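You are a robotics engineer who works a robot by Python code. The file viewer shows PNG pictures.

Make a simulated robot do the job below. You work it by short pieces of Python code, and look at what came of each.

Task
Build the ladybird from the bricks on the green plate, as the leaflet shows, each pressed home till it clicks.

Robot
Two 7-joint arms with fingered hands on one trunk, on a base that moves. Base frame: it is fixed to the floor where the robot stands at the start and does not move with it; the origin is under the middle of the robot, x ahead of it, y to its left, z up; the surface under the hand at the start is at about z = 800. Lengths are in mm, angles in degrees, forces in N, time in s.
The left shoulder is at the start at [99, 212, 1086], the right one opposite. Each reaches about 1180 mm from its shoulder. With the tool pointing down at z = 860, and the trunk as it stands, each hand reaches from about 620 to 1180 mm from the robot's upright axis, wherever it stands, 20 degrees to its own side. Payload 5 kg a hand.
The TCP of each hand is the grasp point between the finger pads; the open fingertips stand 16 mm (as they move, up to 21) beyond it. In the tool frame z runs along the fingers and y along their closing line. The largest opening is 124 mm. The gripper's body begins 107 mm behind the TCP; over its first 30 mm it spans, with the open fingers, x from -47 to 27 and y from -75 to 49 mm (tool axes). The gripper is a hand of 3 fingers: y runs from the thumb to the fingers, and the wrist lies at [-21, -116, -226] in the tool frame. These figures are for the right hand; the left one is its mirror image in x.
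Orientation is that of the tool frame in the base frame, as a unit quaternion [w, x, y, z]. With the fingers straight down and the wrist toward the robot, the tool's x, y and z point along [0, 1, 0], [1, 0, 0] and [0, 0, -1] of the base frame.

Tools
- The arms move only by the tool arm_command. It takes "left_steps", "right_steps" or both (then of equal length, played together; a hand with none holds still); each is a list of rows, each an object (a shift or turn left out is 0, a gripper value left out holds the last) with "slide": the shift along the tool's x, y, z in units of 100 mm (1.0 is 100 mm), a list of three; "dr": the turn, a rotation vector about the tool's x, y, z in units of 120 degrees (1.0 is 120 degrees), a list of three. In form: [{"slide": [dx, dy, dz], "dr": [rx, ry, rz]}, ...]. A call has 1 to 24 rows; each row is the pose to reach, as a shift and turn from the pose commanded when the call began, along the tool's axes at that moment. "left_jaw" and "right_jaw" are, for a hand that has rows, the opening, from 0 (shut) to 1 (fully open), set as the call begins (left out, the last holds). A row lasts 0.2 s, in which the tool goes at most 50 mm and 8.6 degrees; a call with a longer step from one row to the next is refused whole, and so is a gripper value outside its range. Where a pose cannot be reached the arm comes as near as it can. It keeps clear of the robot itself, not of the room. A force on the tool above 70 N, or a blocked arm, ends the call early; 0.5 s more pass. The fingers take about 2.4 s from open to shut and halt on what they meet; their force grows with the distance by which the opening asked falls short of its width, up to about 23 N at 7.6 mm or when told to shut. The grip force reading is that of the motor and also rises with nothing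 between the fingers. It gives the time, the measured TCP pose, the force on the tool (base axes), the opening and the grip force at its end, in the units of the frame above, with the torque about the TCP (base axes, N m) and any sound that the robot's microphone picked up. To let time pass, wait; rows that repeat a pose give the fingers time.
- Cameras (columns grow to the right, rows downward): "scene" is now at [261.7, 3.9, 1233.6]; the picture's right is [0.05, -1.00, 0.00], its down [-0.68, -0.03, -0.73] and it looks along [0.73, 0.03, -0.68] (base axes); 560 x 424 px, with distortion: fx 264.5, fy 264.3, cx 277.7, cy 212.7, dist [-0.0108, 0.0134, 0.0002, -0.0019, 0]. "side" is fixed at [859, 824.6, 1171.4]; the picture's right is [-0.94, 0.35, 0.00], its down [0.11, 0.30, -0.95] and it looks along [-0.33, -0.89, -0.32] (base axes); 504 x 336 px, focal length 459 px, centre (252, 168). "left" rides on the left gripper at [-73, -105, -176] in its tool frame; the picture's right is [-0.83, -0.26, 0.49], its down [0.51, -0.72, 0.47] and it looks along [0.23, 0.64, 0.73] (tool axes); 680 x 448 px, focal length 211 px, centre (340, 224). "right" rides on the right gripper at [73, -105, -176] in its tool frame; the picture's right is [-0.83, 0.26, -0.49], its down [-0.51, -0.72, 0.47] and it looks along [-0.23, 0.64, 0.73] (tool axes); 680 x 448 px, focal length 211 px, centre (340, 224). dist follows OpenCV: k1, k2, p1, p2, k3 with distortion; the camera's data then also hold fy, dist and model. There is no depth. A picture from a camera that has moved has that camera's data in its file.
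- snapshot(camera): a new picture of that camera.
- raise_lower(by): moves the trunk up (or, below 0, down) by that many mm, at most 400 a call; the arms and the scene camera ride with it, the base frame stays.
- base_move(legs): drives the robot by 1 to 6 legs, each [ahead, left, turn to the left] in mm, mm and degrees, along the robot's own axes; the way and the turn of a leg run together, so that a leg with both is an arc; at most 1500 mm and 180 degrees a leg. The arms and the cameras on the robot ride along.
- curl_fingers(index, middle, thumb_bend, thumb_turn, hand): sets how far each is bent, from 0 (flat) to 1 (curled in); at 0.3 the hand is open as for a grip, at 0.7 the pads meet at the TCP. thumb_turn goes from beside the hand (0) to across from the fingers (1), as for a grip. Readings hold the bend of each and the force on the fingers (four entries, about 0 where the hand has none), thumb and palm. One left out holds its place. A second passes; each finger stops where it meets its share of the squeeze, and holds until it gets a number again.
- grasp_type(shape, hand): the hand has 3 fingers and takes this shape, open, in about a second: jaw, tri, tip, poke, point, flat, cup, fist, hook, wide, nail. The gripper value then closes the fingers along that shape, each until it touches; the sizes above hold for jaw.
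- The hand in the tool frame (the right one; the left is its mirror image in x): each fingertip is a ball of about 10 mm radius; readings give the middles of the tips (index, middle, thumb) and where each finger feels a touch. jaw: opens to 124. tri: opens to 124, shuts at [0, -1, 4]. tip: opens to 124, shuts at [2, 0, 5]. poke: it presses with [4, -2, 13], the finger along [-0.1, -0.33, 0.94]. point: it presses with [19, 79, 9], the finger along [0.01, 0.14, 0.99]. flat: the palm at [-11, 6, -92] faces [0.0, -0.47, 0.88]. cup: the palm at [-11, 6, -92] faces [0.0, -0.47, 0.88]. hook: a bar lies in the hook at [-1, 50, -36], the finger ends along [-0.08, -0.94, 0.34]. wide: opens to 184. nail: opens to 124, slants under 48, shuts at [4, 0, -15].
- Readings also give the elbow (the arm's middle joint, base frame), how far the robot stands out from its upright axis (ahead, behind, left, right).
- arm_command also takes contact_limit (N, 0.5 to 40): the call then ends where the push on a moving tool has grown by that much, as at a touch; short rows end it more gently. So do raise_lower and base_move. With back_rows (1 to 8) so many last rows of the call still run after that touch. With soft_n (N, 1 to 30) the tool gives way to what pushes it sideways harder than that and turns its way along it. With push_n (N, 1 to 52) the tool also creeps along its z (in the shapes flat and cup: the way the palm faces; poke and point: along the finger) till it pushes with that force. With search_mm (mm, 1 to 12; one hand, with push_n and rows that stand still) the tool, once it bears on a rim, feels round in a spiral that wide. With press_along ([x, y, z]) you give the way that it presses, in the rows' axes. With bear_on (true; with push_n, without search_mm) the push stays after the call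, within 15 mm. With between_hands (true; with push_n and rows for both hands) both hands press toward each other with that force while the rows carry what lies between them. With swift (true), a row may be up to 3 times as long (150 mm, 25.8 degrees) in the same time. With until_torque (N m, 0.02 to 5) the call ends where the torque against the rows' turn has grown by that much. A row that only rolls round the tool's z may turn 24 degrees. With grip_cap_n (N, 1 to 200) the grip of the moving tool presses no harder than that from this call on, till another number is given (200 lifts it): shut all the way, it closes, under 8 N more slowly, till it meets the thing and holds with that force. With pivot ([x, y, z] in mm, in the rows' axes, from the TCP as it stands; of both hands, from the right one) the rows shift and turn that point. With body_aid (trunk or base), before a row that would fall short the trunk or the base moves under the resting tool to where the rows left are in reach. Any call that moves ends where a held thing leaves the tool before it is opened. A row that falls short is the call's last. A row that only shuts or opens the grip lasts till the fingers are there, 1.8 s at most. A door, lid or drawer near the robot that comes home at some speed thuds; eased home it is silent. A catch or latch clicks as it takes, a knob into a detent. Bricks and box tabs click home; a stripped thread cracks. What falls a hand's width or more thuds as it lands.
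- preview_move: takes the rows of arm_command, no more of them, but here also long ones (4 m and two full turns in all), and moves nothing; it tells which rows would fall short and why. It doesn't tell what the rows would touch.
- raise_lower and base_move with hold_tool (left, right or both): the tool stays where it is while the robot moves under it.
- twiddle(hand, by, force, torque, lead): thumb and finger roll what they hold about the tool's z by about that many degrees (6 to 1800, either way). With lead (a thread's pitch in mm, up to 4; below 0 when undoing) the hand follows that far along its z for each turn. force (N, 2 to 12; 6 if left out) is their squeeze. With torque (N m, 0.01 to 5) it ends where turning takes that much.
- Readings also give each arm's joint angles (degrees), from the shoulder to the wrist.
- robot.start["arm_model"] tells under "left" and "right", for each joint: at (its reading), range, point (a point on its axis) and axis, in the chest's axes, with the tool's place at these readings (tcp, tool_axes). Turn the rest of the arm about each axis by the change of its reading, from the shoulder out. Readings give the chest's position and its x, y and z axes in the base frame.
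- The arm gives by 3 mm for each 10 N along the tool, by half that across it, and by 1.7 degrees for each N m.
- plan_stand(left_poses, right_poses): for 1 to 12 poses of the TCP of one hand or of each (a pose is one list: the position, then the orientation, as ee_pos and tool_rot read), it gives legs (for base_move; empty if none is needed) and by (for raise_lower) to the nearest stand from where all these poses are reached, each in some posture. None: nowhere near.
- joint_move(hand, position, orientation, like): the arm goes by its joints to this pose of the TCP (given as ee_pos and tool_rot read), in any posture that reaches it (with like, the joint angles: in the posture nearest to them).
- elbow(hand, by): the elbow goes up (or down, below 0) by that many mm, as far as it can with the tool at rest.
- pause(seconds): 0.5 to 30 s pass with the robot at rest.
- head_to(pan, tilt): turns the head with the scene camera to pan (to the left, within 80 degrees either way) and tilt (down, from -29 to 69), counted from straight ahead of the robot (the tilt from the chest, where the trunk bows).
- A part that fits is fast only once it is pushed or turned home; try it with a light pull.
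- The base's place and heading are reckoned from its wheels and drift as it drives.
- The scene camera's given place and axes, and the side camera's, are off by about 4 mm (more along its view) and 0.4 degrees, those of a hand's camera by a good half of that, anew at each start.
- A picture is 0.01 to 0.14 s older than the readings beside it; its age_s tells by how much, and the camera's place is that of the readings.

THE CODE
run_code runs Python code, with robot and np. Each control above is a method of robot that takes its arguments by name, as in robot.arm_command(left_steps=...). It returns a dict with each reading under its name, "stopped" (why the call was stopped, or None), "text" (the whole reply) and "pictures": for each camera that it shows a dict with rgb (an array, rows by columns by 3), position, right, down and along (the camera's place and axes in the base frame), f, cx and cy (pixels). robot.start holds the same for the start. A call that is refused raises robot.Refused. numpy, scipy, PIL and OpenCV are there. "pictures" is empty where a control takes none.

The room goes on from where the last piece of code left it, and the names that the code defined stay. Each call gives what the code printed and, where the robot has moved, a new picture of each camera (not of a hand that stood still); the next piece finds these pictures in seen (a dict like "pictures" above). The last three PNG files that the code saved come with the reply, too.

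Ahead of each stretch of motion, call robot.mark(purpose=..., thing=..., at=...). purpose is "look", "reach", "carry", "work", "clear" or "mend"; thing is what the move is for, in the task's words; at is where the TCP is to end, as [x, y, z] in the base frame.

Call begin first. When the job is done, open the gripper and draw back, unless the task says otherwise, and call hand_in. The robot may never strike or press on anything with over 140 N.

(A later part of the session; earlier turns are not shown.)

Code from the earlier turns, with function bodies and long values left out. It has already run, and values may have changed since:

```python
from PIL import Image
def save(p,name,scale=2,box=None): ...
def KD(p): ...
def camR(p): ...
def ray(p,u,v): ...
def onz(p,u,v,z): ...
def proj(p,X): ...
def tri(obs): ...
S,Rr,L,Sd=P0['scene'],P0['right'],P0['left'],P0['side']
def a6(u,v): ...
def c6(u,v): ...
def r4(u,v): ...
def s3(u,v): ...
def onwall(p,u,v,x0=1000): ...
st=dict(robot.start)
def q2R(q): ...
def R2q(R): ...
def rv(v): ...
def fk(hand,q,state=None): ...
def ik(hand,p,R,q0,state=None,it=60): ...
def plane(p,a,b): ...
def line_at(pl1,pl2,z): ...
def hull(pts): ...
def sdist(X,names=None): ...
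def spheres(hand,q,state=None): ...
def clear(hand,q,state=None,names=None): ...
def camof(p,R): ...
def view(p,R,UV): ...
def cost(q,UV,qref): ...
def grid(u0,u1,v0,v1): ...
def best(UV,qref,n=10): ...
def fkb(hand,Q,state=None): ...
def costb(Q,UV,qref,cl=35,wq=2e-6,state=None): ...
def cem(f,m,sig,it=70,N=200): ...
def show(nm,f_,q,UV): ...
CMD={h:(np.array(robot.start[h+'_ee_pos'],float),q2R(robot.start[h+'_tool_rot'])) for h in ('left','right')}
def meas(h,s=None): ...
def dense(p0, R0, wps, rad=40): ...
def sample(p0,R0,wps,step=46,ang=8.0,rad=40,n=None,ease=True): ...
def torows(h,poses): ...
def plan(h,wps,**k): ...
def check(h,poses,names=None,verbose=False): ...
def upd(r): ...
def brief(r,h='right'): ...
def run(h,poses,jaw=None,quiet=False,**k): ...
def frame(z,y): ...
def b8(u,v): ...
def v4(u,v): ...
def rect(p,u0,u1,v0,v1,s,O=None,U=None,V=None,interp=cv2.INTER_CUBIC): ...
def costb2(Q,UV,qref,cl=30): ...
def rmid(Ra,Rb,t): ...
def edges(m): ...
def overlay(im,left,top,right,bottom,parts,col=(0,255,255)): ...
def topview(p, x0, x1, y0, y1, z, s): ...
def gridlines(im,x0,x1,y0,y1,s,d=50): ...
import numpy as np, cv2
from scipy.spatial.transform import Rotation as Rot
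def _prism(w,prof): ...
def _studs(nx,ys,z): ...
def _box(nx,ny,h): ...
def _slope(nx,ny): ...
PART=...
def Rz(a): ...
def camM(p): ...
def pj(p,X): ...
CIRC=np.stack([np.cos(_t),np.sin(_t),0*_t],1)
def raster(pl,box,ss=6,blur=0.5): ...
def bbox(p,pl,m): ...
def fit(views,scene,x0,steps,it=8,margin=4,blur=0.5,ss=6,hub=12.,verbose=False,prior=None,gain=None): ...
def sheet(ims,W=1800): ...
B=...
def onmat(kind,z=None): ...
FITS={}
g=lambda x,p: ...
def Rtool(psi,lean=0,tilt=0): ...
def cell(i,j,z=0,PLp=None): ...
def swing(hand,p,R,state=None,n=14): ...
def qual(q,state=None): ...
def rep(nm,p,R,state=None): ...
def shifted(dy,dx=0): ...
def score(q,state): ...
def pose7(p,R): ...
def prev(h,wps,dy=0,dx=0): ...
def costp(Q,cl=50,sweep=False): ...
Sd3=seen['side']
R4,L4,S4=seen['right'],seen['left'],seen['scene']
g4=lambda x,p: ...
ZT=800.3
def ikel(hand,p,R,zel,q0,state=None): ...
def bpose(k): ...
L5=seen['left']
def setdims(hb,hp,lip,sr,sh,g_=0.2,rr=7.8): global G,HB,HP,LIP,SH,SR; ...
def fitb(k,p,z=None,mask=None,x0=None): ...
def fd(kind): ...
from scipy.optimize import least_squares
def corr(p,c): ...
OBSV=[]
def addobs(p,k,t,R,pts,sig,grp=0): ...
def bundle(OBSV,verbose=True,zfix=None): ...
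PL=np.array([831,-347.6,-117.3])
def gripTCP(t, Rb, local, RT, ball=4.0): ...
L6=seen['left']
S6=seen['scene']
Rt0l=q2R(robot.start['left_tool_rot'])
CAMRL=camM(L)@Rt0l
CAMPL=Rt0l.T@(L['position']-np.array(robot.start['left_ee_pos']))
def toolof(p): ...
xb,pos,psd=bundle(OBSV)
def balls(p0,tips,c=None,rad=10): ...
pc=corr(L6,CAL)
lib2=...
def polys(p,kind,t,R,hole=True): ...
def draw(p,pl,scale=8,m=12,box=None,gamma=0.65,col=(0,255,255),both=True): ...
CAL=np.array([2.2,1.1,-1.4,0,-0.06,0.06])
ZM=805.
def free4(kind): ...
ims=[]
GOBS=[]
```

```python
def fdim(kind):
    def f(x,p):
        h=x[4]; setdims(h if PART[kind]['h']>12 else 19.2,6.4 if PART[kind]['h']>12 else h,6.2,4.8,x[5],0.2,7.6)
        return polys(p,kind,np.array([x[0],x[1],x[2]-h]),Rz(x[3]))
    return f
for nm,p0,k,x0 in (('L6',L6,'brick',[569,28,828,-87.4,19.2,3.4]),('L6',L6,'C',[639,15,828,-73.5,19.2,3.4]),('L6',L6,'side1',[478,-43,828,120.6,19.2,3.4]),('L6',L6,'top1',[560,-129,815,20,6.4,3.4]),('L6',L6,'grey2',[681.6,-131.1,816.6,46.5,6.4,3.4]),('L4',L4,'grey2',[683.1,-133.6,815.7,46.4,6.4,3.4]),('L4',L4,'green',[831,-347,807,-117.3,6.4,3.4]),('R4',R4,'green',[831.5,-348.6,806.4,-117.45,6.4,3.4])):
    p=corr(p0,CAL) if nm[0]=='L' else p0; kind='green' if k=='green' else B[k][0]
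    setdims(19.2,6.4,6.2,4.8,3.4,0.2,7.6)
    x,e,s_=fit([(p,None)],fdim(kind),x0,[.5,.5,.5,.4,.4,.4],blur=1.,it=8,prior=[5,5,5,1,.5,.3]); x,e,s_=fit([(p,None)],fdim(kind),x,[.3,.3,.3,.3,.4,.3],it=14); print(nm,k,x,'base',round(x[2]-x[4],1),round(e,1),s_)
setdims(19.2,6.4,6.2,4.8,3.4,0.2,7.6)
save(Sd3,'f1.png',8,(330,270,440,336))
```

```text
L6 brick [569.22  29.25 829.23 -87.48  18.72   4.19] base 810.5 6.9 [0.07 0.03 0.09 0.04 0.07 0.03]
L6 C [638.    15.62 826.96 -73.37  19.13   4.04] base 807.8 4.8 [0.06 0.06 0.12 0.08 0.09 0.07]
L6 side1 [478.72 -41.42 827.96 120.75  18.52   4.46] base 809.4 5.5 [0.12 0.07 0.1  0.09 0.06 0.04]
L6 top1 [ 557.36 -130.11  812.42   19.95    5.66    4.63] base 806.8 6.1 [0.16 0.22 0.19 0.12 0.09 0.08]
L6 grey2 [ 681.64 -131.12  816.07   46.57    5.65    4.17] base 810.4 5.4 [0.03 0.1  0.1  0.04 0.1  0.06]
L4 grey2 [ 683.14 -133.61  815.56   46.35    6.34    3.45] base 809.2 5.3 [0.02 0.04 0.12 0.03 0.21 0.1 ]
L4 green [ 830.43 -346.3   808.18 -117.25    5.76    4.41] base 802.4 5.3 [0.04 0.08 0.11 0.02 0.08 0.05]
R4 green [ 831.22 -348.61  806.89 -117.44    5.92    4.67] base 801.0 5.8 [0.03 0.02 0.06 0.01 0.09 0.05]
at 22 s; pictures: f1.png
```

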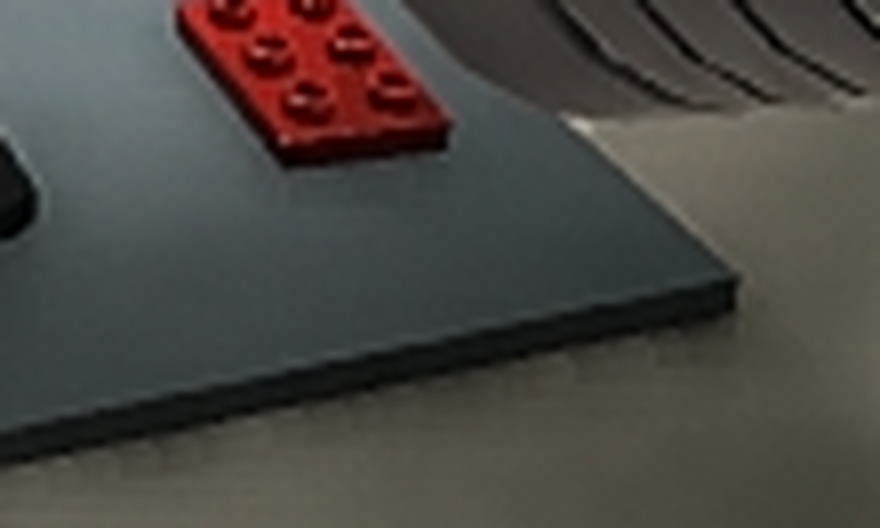

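```python
setdims(19.2,6.4,6.2,4.8,4.4,0.2,7.7)
OBSV=[]
def observe(p0,ks,big=(),grp=0,z=None,x0s=None):
    p=corr(p0,CAL); z=ZM if z is None else z; out={}
    for k in ks:
        x,e=fitb(k,p,z=z); out[k]=x
        pts=np.array([(0,0,PART[B[k][0]]['h']*0.7)]); OBSV.append((p0,k,pts,pj(p,pts+np.r_[x[:2],z]),0.3,grp))
    for k in big:
        kind='green' if k=='green' else 'grey'; x0=np.r_[PL[:2],ZT,PL[2]] if k=='green' else np.r_[B[k][1:3],z,B[k][3]]
        x,e,s_=fit([(p,None)],free4(kind),x0,[.5,.5,.5,.4],blur=1.3,it=10,prior=[3,3,3,1]); x,e,s_=fit([(p,None)],free4(kind),x,[.3,.3,.3,.3],it=12); out[k]=x
        pts=np.array([(a,b,8) for a in (-36,36) for b in (-22,22)],float)*([2,2,1] if k=='green' else 1); OBSV.append((p0,k,pts,pj(p,pts@Rz(x[3]).T+x[:3]),0.3,grp))
    return out
B['grey1'][1:]=[729,115,-82.4]; B['grey2'][1:]=[683,-133,46.5]; ZM=808.5; ZT=802
for a in ((L,('A','B','D','E','eye1','eye2'),('grey1',),1),(L4,('A','B','C','tail','spot1','D','E','eye1'),('grey2','green'),0),(L5,('A','B','C','tail','brick','side1','top1','spot1','spot2','spot3'),('grey1','grey2'),2),(L6,('A','B','C','brick','side1','top1','spot1','spot2','spot3'),('grey1','grey2'),0)):
    o=observe(*a); print({k:v.round(1) for k,v in o.items() if k in('A','grey1','grey2','green')})
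def bundle(OBSV,verbose=True,zfix=None):
    names=sorted({o[1] for o in OBSV}); ix={k:8+3*i for i,k in enumerate(names)}; n0=8+3*len(names)
    pics={}; 
    for o in OBSV: pics.setdefault(id(o[0]),(len(pics),o[0],o[5]))
    x0=np.r_[CAL,ZM,ZT,np.concatenate([(PL if k=='green' else B[k][1:4]) for k in names]),np.zeros(6*len(pics))]
    sg=np.concatenate([[(0.5,0.1),(1.5,0.2),(2,0.3)][g_][0]*np.ones(3).tolist()[0]*np.ones(3) if j==0 else [(0.5,0.1),(1.5,0.2),(2,0.3)][g_][1]*np.ones(3) for (i,p,g_) in pics.values() for j in (0,1)])
    def res(x):
        r=[x[:3]/1.6,x[3:6]/0.2,[(x[6]-x[7]-6)/1,(x[7]-800)/2],(x[10:n0:3]-x0[10:n0:3])/3,x[n0:]/sg]
        if zfix is not None: r.append([(x[6]-zfix)/0.4])
        pc={k:corr(p,x[:6]+x[n0+6*i:n0+6*i+6]) for k,(i,p,g_) in pics.items()}
        for p,k,pts,uv,sig,grp in OBSV:
            a=x[ix[k]:ix[k]+3]; X=pts@Rz(a[2]).T+[a[0],a[1],x[7] if k=='green' else x[6]]
            r.append(((pj(pc[id(p)],X)-uv)/sig).ravel())
        return np.concatenate(r)
    o=least_squares(res,x0,loss='soft_l1'); sd_=np.sqrt(np.diag(np.linalg.inv(o.jac.T@o.jac)))
    if verbose: print('cam',o.x[:6],'+-',sd_[:6],'\nzm zt',o.x[6:8],'+-',sd_[6:8],'rms',np.sqrt((o.fun**2).mean()),'\n',o.x[n0:].reshape(-1,6))
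    return o.x,{k:o.x[i:i+3] for k,i in ix.items()},o.x[n0:].reshape(-1,6)
xb,pos,dev=bundle(OBSV); print(pos['A'],pos['green'])
CAL=xb[:6].copy(); ZM,ZT=xb[6:8]
pc=corr(L6,CAL+dev[-1]); print(fitb('A',pc))
Image.fromarray(draw(pc,balls(L6,st['left_fingertips'])+onmat('leg')(np.r_[pos['A'][:2],FITS['A','L6'][2]],pc),7,box=(290,210,400,340),gamma=0.55)).save('f1.png')
```

```text
{'A': array([ 776.2,  -47.6, -115.5]), 'grey1': array([729.2, 115.9, 807.2, -82.3])}
{'A': array([ 776.2,  -49.9, -115.3]), 'grey2': array([ 683.1, -133.6,  808.9,   46.4]), 'green': array([ 830.9, -347.4,  800.6, -117.2])}
{'A': array([ 776.2,  -48.1, -115.7]), 'grey1': array([729.5, 114.7, 807. , -82.5]), 'grey2': array([ 682.9, -133.8,  806.3,   46.6])}
{'A': array([ 775. ,  -48.2, -115.4]), 'grey1': array([728. , 116.1, 809.5, -82.5]), 'grey2': array([ 681.5, -132.2,  808.7,   46.6])}
cam [ 1.27  1.91 -0.62  0.01 -0.06  0.09] +- [1.04 1.01 1.3  0.15 0.12 0.17] 
zm zt [808.6  801.03] +- [1.67 1.69] rms 0.3700674094109227 
 [[ 0.8  -0.9  -0.26 -0.08 -0.15  0.  ]
 [-0.18  0.   -0.27  0.04 -0.01  0.04]
 [ 0.17 -0.9  -2.21 -0.05 -0.03  0.03]
 [ 0.19  0.3   0.38 -0.01  0.02 -0.02]]
[ 776.18  -48.53 -115.35] [ 831.01 -345.56 -117.15]
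(array([ 776.3 ,  -48.53, -115.54]), np.float64(3.780775384563593))
at 22 s; pictures: f1.png
```

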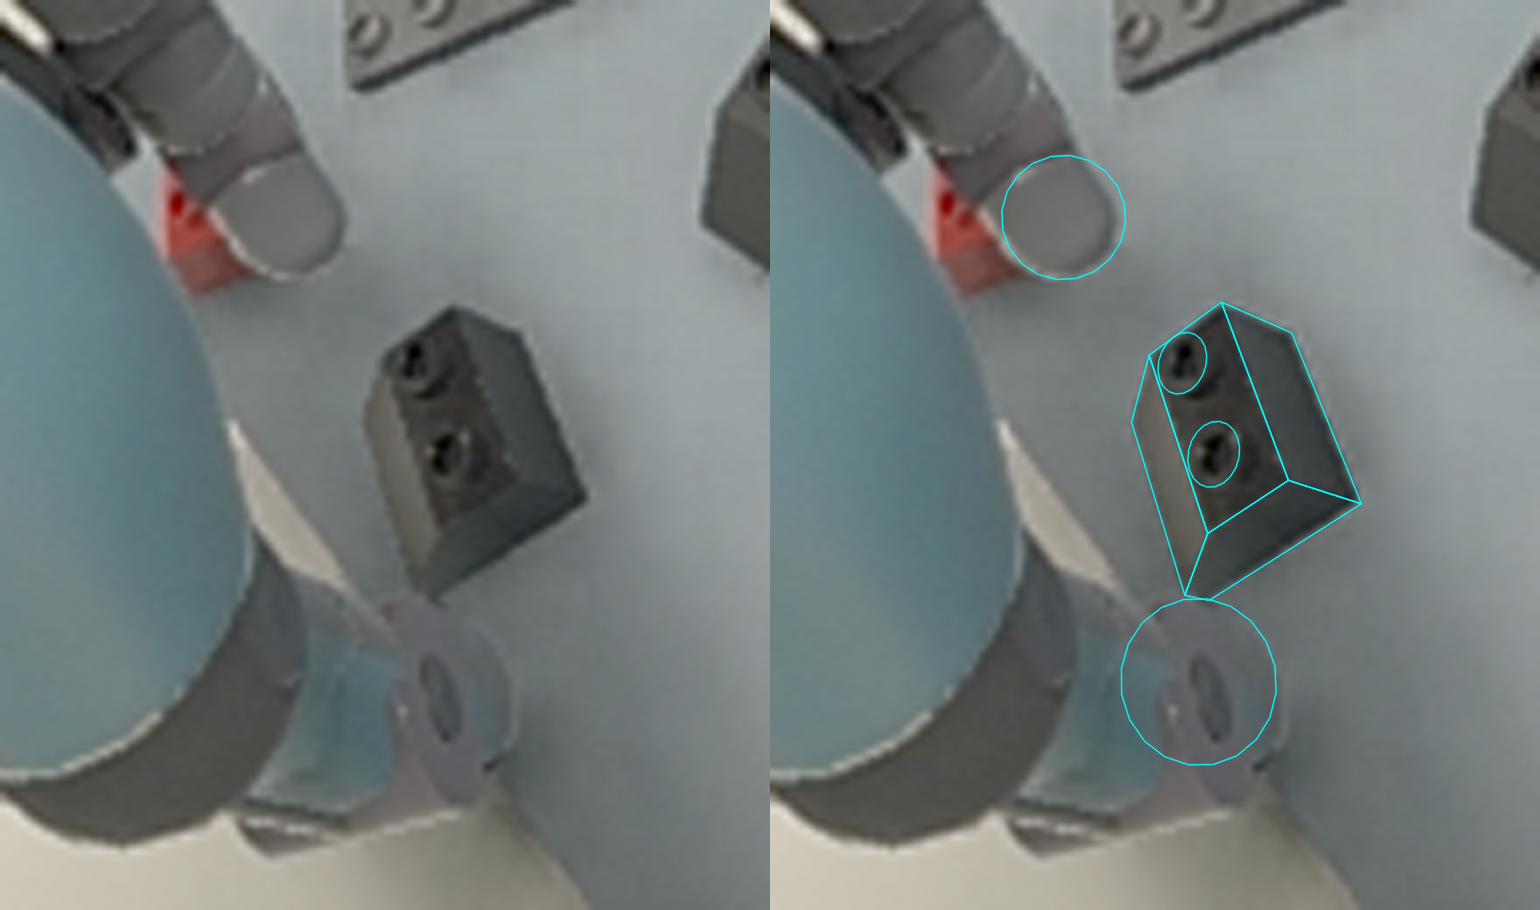

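```python
for k in pos:
    if k!='green': B[k][1:3]=[float(v) for v in pos[k][:2]]
B['A'][3]=-115.5; PL=np.array([831,-345.6,-117.2])
tA,RA_=bpose('A'); RT=Rtool(B['A'][3],12)
def gripTCP(t,Rb,local,RT,ball=(0,-4,4.7)): return t+Rb@np.array(local,float)-RT@np.array(ball)
pG=gripTCP(tA,RA_,(0,-3,16),RT)+[1.2,0,0]; print(pG)
ps=[(np.r_[pG[:2],z],RT) for z in (844,839,834,830,828,826.5,825,823.5,822,820.5,819,817.5)]
r=run('left',ps,contact_limit=2.5); print(r['left_fingertips'],r['left_finger forces']); print(r['text'])
```

```text
[772.07 -50.43 829.2 ]
t 24.4 left p [772.  -50.7 824.4] err [-0.07 -0.27  6.9 ] rot err [-0.22 -0.31  0.39] F [-0.5, 0.6, 14.3] M [-0.05, 0.05, 0.03] w 54.5 g 0.0 
   q [120.6, 44.9, -86.6, 90.4, 119.2, -67.8, -80.3] elb [464.2, 356.9, 1054.2] stopped None ["left joints allow a turn about the tool's z of: [120.0, -220.0]"]
[[0.1, 37.1, 5.1], [12.7, -4.2, -56.6], [0.0, -38.4, 2.9]] [0.1, 0.0, 0.1, 0.1, 0.1, 0.0]
t: 24.4
left_ee_pos: [772.0, -50.7, 824.4]
left_tool_rot: [0.024, 0.97, -0.216, 0.105]
left_contact_force: [-0.5, 0.6, 14.3]
left_moment: [-0.05, 0.05, 0.03]
left_grip_width: 54.5
left_grasp_force: 0.0
left_shape: tip
left_bend: [0.52, 0.93, 0.52, 1.0]
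left_finger forces: [0.1, 0.0, 0.1, 0.1, 0.1, 0.0]
left_fingertips: [[0.1, 37.1, 5.1], [12.7, -4.2, -56.6], [0.0, -38.4, 2.9]]
left_joint angles: [120.6, 44.9, -86.6, 90.4, 119.2, -67.8, -80.3]
left_elbow: [464.2, 356.9, 1054.2]
right_ee_pos: [815.9, -474.7, 1115.0]
right_tool_rot: [0.238, 0.585, 0.76, 0.154]
right_contact_force: [-0.9, 0.1, -0.2]
right_moment: [0.02, -0.02, 0.03]
right_grip_width: 123.7
right_grasp_force: 0.1
right_shape: jaw
right_bend: [0.3, 0.3, 0.3, 0.97]
right_finger forces: [0.1, 0.1, 0.0, 0.1, 0.0, 0.1]
right_fingertips: [[8.9, 71.4, 3.5], [-15.6, 72.5, 4.7], [0.4, -72.5, 2.0]]
right_joint angles: [106.1, 62.1, -43.6, 115.9, -130.2, 65.7, -150.5]
right_elbow: [335.0, -792.0, 1029.9]
left joints allow a turn about the tool's z of: [120.0, -220.0]
trunk travel left (down, up): [-275.0, 288.0]
robot x, y, heading: [0.6, -167.1, 0.2]
stands out: [895.0, 298.0, 607.0, 718.0]
chest position: [80.9, -166.0, 1098.5]
chest axes: [[0.8086, -0.0032, -0.5884], [0.0041, 1.0, 0.0001], [0.5884, -0.0025, 0.8086]]
head pan, tilt: [8.0, 41.9]
at 24 s; pictures: scene, left, side
```

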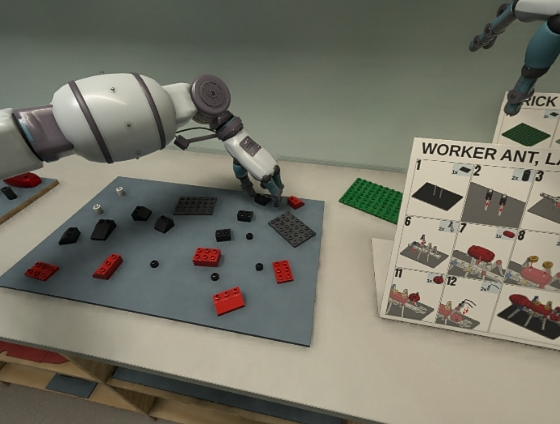

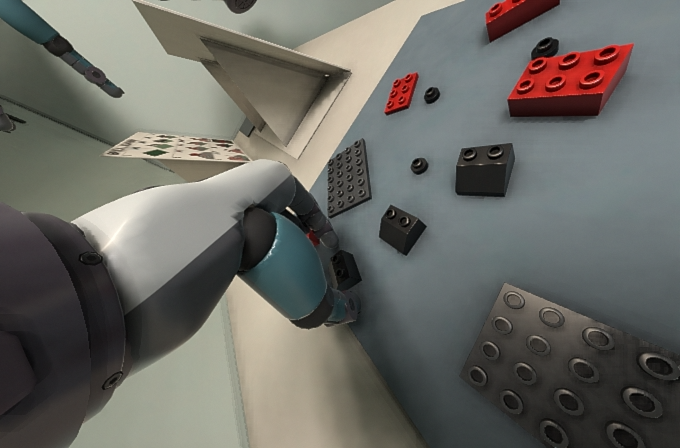

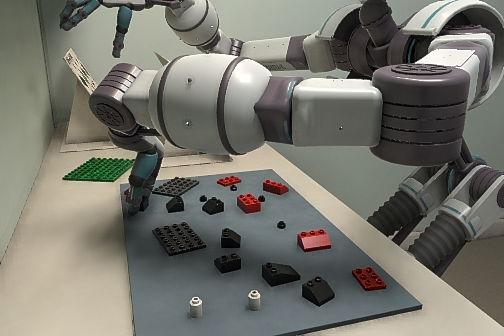

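```python
def snap(c='left'): return robot.snapshot(camera=c)['pictures'][c]
L7=snap(); print(toolof(L7)[0],toolof(seen['left'])[0], np.degrees(Rot.from_matrix(toolof(L7)[1]@RT.T).as_rotvec()))
print({k:v for k,v in r.items() if k not in ('pictures','text') and not k.startswith(('left_','right_'))})
o=observe(L7,('B','C','brick','top1','spot1','spot2'),('grey1','grey2')); print(o)
xb,pos,dev=bundle(OBSV)
pc=corr(L7,xb[:6]+dev[-1])
Image.fromarray(draw(pc,balls(L7,st['left_fingertips'],xb[:6])+onmat('leg',xb[6])(np.r_[pos['A'][:2],-115.5],pc),8,box=(290,205,390,340),gamma=0.55)).save('f1.png')
save(snap('scene'),'f3.png',12,(220,145,310,225))
```

```text
[771.83 -52.75 824.4 ] [771.83 -52.75 824.4 ] [-0.32 -0.23  0.49]
{'stopped': None, 't': 24.4, "left joints allow a turn about the tool's z of": [120.0, -220.0], 'trunk travel left (down, up)': [-275.0, 288.0], 'robot x, y, heading': [0.6, -167.1, 0.2], 'stands out': [895.0, 298.0, 607.0, 718.0], 'chest position': [80.9, -166.0, 1098.5], 'chest axes': [[0.8086, -0.0032, -0.5884], [0.0041, 1.0, 0.0001], [0.5884, -0.0025, 0.8086]], 'head pan, tilt': [8.0, 41.9]}
{'B': array([710.4 , -18.25, -92.84]), 'C': array([642.17,  15.47, -73.52]), 'brick': array([572.37,  28.01, -87.54]), 'top1': array([ 563.56, -126.96,   20.38]), 'spot1': array([646.4 , -42.72]), 'spot2': array([567.29, -80.5 ]), 'grey1': array([730.8 , 114.85, 808.29, -82.43]), 'grey2': array([ 684.43, -133.61,  807.27,   46.57])}
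cam [ 1.46  1.61 -0.71 -0.02 -0.02  0.1 ] +- [1.02 0.94 1.3  0.14 0.11 0.17] 
zm zt [808.32 800.99] +- [1.66 1.69] rms 0.3901186188780805 
 [[ 1.03 -0.86 -0.18 -0.08 -0.14 -0.01]
 [-0.12  0.04 -0.16  0.03 -0.01  0.04]
 [-0.09 -0.25 -1.73 -0.02 -0.02  0.01]
 [-0.09  0.96  0.86  0.03  0.04 -0.04]
 [ 0.24 -0.32 -0.27 -0.04 -0.    0.02]]
at 24 s; pictures: f1.png, f3.png
```

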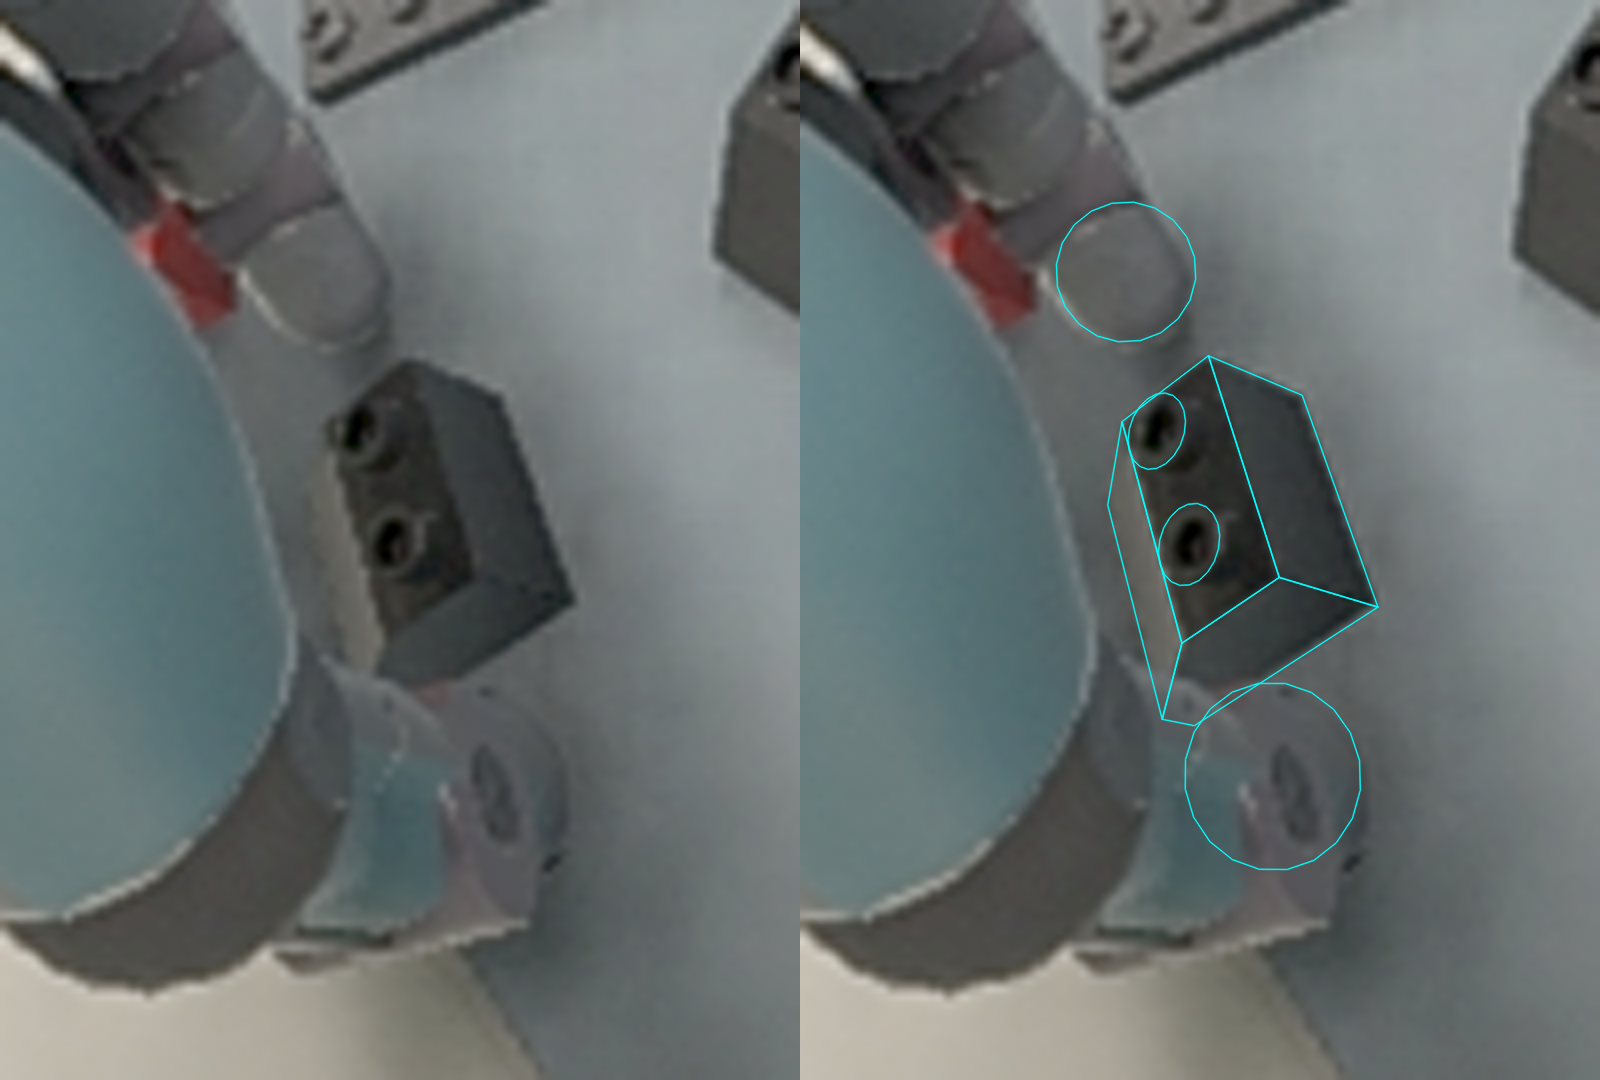

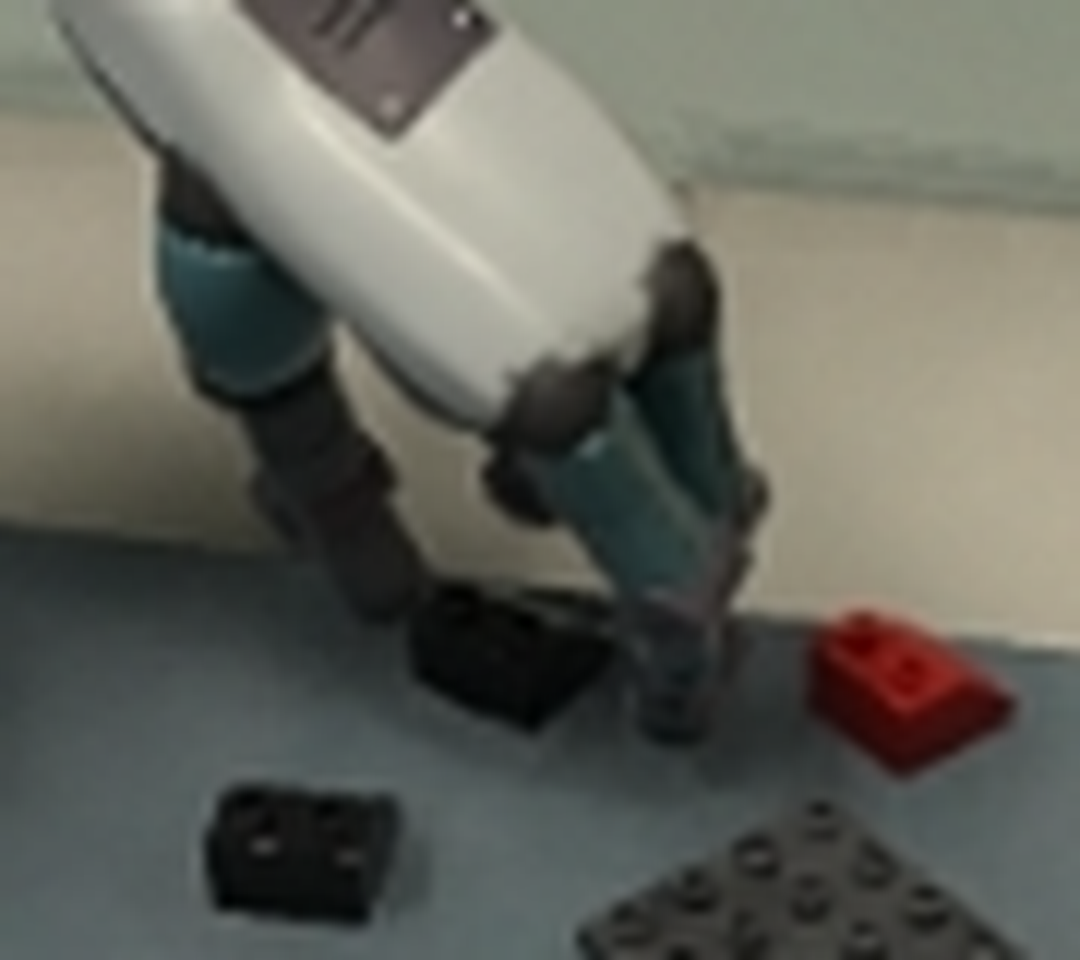

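```python
CAL=xb[:6].copy(); ZM,ZT=xb[6:8]
for k in pos:
    if k!='green': B[k][1:3]=[float(v) for v in pos[k][:2]]
tA,RA_=bpose('A')
pG=gripTCP(tA,RA_,(0,-3,16),RT,ball=(0,-0.7,4.2))+[0.6,1.0,0]; pG[2]=829.6; print(pG,CMD['left'][0])
r=run('left',[(np.r_[CMD['left'][0][:2],825],RT),(np.r_[(CMD['left'][0][:2]+pG[:2])/2,828.5],RT),(pG,RT)]); print(r['left_fingertips'])
err=meas('left')[0]-pG
if abs(err[2])<1.3:
    r=run('left',[(pG,RT)],jaw=0); print(r['text'])
```

```text
[773.55 -46.87 829.6 ] [772.07 -50.43 817.5 ]
t 25.4 left p [773.9 -47.2 829.2] err [ 0.35 -0.33 -0.4 ] rot err [-0.16 -0.07  0.29] F [-0.3, 0.2, 0.4] M [0.04, -0.02, 0.0] w 54.0 g 0.1 
   q [120.7, 45.0, -86.2, 90.1, 119.3, -68.8, -80.4] elb [463.7, 357.6, 1055.6] stopped None ["left joints allow a turn about the tool's z of: [120.0, -220.0]"]
[[0.1, 37.1, 5.1], [12.7, -4.2, -56.6], [0.0, -38.4, 2.9]]
t 27.1 left p [773.6 -47.6 832.7] err [ 0.05 -0.73  3.1 ] rot err [-0.27 -0.06  0.26] F [-2.1, 0.1, 7.6] M [-0.01, -0.02, 0.02] w 13.8 g 8.2 
   q [120.9, 45.0, -86.0, 90.2, 119.4, -68.9, -80.3] elb [461.1, 355.4, 1058.7] stopped None ["left joints allow a turn about the tool's z of: [120.0, -220.0]"]
t: 27.1
left_ee_pos: [773.6, -47.6, 832.7]
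left_tool_rot: [0.025, 0.97, -0.217, 0.103]
left_contact_force: [-2.1, 0.1, 7.6]
left_mean force: [-0.2, -0.17, 1.26]
left_moment: [-0.01, -0.02, 0.02]
left_grip_width: 13.8
left_grasp_force: 8.2
left_shape: tip
left_bend: [0.61, 0.93, 0.64, 1.0]
left_finger forces: [1.8, 0.1, 0.1, 0.0, 1.9, 0.1]
left_fingertips: [[-1.8, 19.3, 6.7], [13.6, -4.0, -55.8], [0.3, -22.8, 4.3]]
left_touch: [[-1.2, 15.1, 7.2], -, [-0.2, -16.8, 6.1]]
left_joint angles: [120.9, 45.0, -86.0, 90.2, 119.4, -68.9, -80.3]
left_elbow: [461.1, 355.4, 1058.7]
right_ee_pos: [816.0, -474.1, 1115.3]
right_tool_rot: [0.238, 0.586, 0.759, 0.154]
right_contact_force: [0.9, 0.1, 0.5]
right_mean force: [0.12, -0.21, -0.05]
right_moment: [-0.02, -0.02, 0.03]
right_grip_width: 123.7
right_grasp_force: 0.0
right_shape: jaw
right_bend: [0.3, 0.3, 0.3, 0.97]
right_finger forces: [0.0, 0.0, 0.0, 0.0, 0.0, 0.0]
right_fingertips: [[8.9, 71.4, 3.5], [-15.6, 72.5, 4.7], [0.4, -72.5, 2.0]]
right_joint angles: [106.1, 62.1, -43.6, 115.9, -130.2, 65.7, -150.5]
right_elbow: [335.0, -792.0, 1029.9]
left joints allow a turn about the tool's z of: [120.0, -220.0]
trunk travel left (down, up): [-275.0, 288.0]
robot x, y, heading: [0.6, -167.1, 0.2]
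stands out: [896.0, 298.0, 609.0, 718.0]
chest position: [81.0, -166.6, 1098.2]
chest axes: [[0.8083, -0.0033, -0.5888], [0.0041, 1.0, 0.0001], [0.5888, -0.0025, 0.8083]]
head pan, tilt: [8.0, 41.9]
at 27 s; pictures: scene, left, side
```

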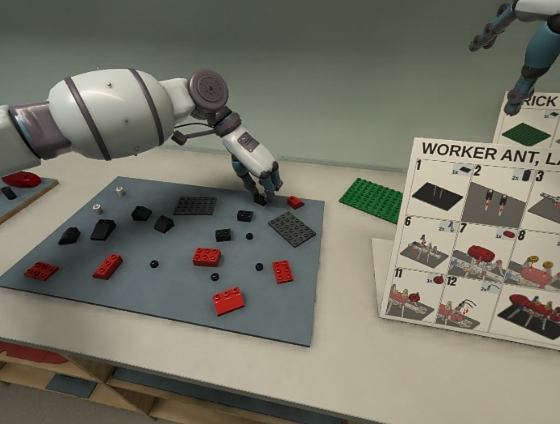

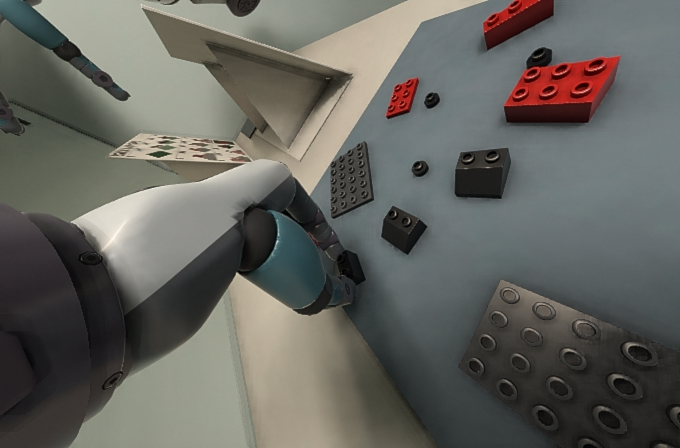

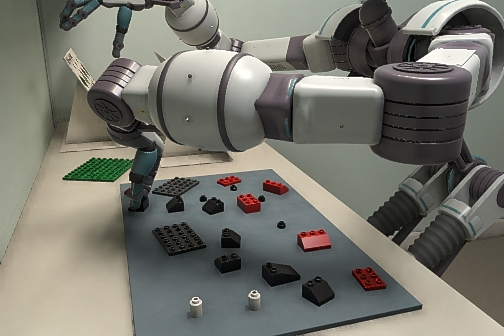

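```python
r=upd(robot.pause(seconds=0.5)); print('\n'.join(l for l in r['text'].split('\n') if l.startswith('left')))
L8=snap(); print(toolof(L8)[0])
pc=corr(L8,CAL)
Image.fromarray(draw(pc,balls(L8,st['left_fingertips'])+onmat('leg')(np.r_[pos['A'][:2],-115.5],pc),9,box=(300,215,385,325),gamma=0.5)).save('f1.png')
save((255*(snap('scene')['rgb']/255.)**0.6).astype('u1'),'f3.png',14,(230,155,300,220))
save((255*(snap('side')['rgb']/255.)**0.6).astype('u1'),'f2.png',14,(110,160,180,225))
```

```text
left_ee_pos: [774.2, -47.1, 834.3]
left_tool_rot: [0.022, 0.97, -0.217, 0.105]
left_contact_force: [-1.2, -0.8, 9.5]
left_mean force: [-1.2, -0.16, 7.48]
left_moment: [0.19, -0.08, 0.06]
left_grip_width: 11.9
left_grasp_force: 22.8
left_shape: tip
left_bend: [0.69, 0.95, 0.65, 1.0]
left_finger forces: [0.0, 0.1, 0.0, 0.1, 0.1, 0.0]
left_fingertips: [[-3.1, 11.6, 3.8], [11.9, -3.5, -62.4], [2.6, -15.8, 2.0]]
left_joint angles: [121.1, 45.0, -86.0, 90.3, 119.3, -68.9, -80.1]
left_elbow: [462.9, 355.4, 1055.7]
[772.64 -48.53 834.78]
at 28 s; pictures: scene, side, f1.png, f3.png, f2.png
```

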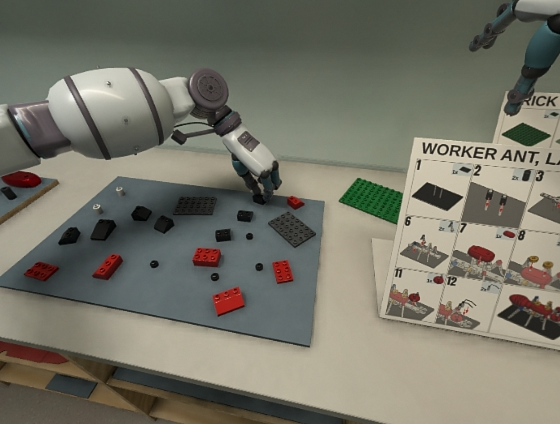

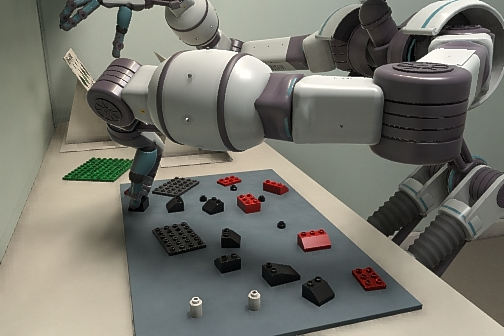

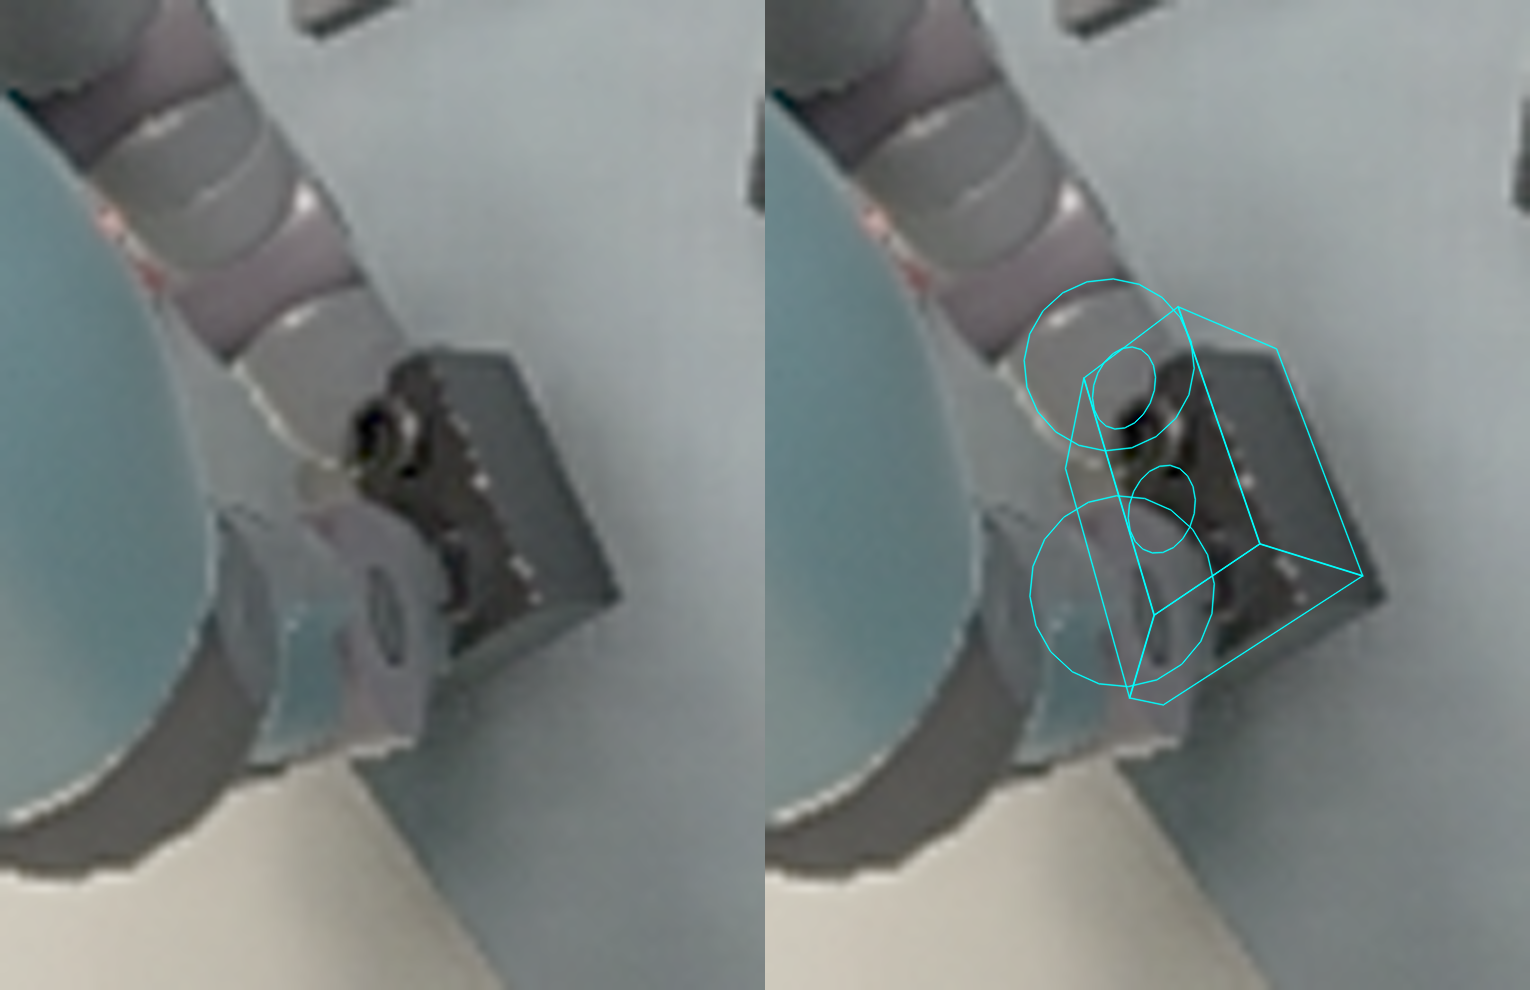

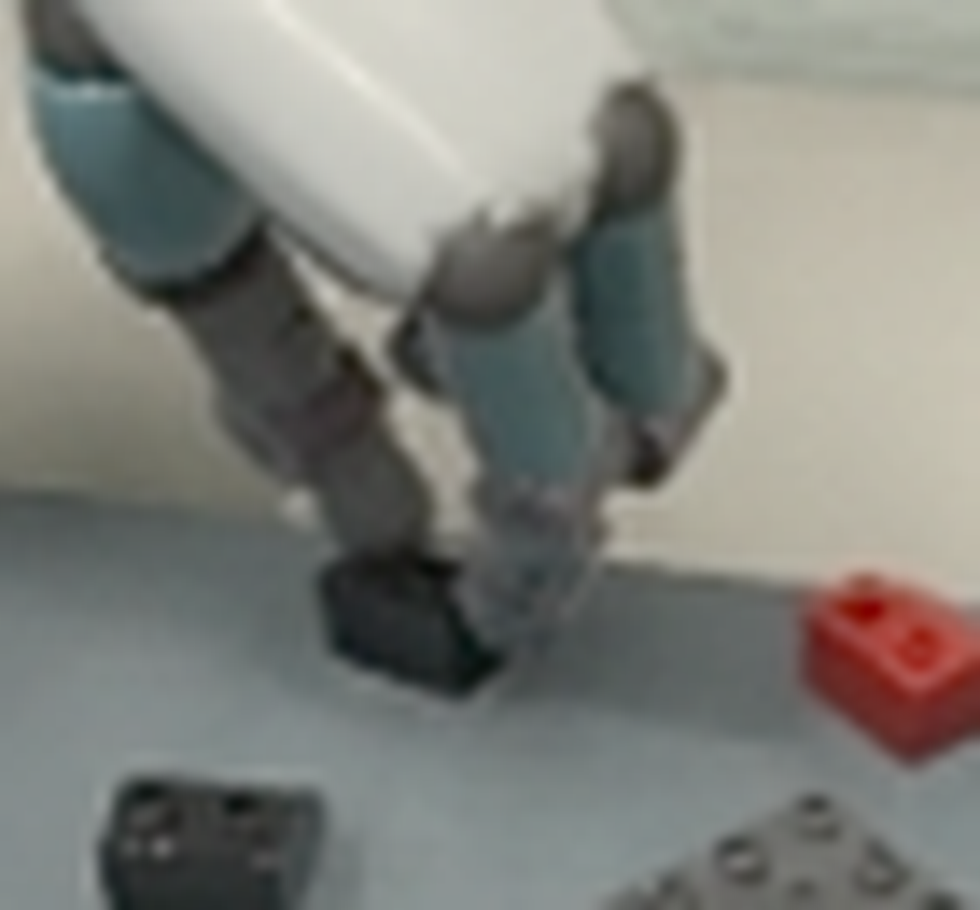

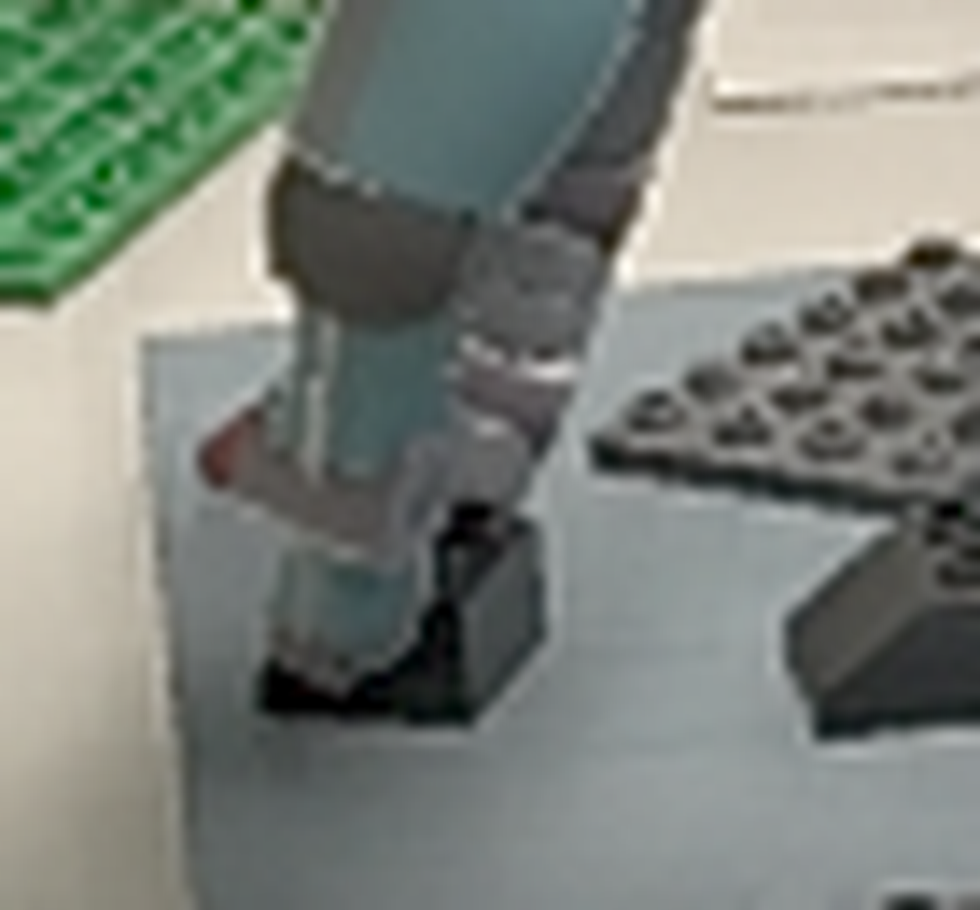

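```python
robot.mark(purpose='mend',thing='black slope brick (leg 1)',at=[773.5,-47,858])
p0=CMD['left'][0].copy()
r=run('left',[(p0+[0,0,z],RT) for z in (4,6,7,9,14,21,27,29)],jaw=0.42)
r=upd(robot.grasp_type(shape='nail',hand='left')); print(r['left_fingertips'],r['left_grip_width'])
r=run('left',[(CMD['left'][0],RT)],jaw=0.34)
print('\n'.join(l for l in r['text'].split('\n') if l.startswith('left')))
```

```text
t 29.5 left p [772.9 -46.5 858.6] err [-0.65  0.37  0.  ] rot err [-0.06 -0.23  0.17] F [-1.2, -0.2, 0.0] M [0.02, 0.0, 0.0] w 50.7 g 0.0 
   q [122.6, 45.1, -85.6, 90.2, 120.3, -70.4, -79.3] elb [462.7, 358.8, 1070.4] stopped None ["left joints allow a turn about the tool's z of: [120.0, -220.0]"]
[[0.0, 69.6, 2.3], [13.0, -5.4, -56.4], [-0.3, -72.0, 2.5]] 123.2
t 32.9 left p [773.1 -46.6 858.2] err [-0.45  0.27 -0.4 ] rot err [-0.04 -0.11  0.17] F [0.0, -0.9, -0.1] M [0.01, 0.01, -0.01] w 42.5 g 0.1 
   q [122.6, 45.1, -85.6, 90.2, 120.3, -70.4, -79.3] elb [462.7, 358.8, 1070.4] stopped None ["left joints allow a turn about the tool's z of: [120.0, -220.0]"]
left_ee_pos: [773.1, -46.6, 858.2]
left_tool_rot: [0.023, 0.97, -0.218, 0.103]
left_contact_force: [0.0, -0.9, -0.1]
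left_mean force: [0.05, 0.04, 0.01]
left_moment: [0.01, 0.01, -0.01]
left_grip_width: 42.5
left_grasp_force: 0.1
left_shape: nail
left_bend: [0.67, 0.93, 0.48, 1.0]
left_finger forces: [0.1, 0.0, 0.0, 0.0, 0.0, 0.1]
left_fingertips: [[-3.4, 31.4, -14.7], [13.0, -5.4, -56.4], [-3.6, -32.3, -16.9]]
left_joint angles: [122.6, 45.1, -85.6, 90.2, 120.3, -70.4, -79.3]
left_elbow: [462.7, 358.8, 1070.4]
left joints allow a turn about the tool's z of: [120.0, -220.0]
at 33 s; pictures: scene, left, side
```

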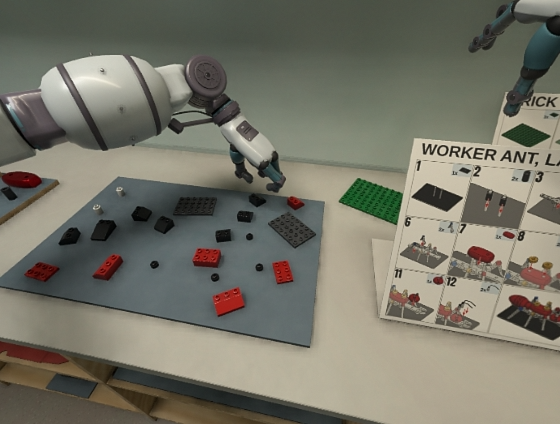

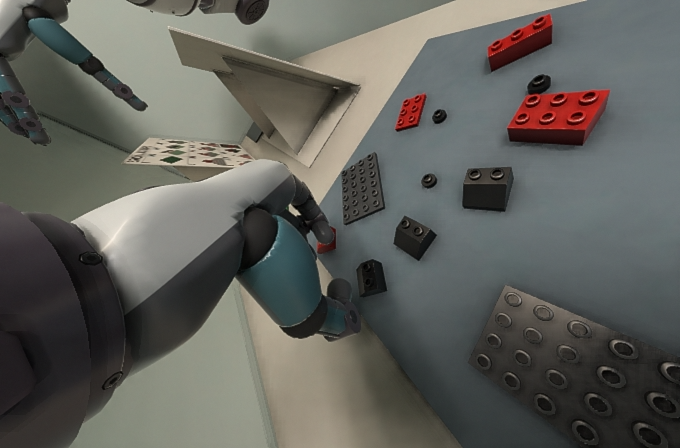

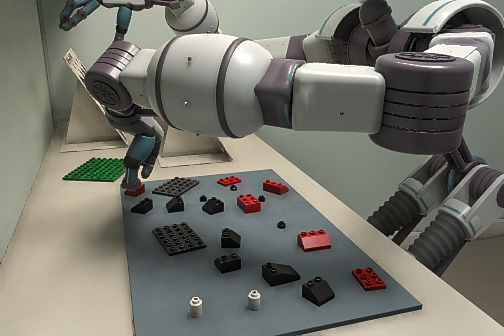

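```python
r=upd(robot.pause(seconds=0.5)); print(r['left_fingertips'],r['left_grip_width'],r['left_ee_pos'])
L9=snap(); print(toolof(L9)[0]); pc=corr(L9,CAL)
x,e=fitb('A',pc,x0=[775,-47,-110]); print(x,e)
Image.fromarray(draw(pc,balls(L9,st['left_fingertips'])+onmat('leg')(x,pc),8,box=(280,205,390,335),gamma=0.5)).save('f1.png')
save((255*(snap('scene')['rgb']/255.)**0.6).astype('u1'),'f3.png',14,(225,140,300,215))
save((255*(snap('side')['rgb']/255.)**0.6).astype('u1'),'f2.png',14,(110,150,180,225))
```

```text
[[-3.4, 31.4, -14.7], [13.2, -5.0, -56.3], [-3.6, -32.3, -16.9]] 42.8 [773.1, -46.6, 858.2]
[771.22 -47.67 859.66]
[ 770.78  -36.08 -129.13] 4.217665454282092
at 33 s; pictures: scene, side, f1.png, f3.png, f2.png
```

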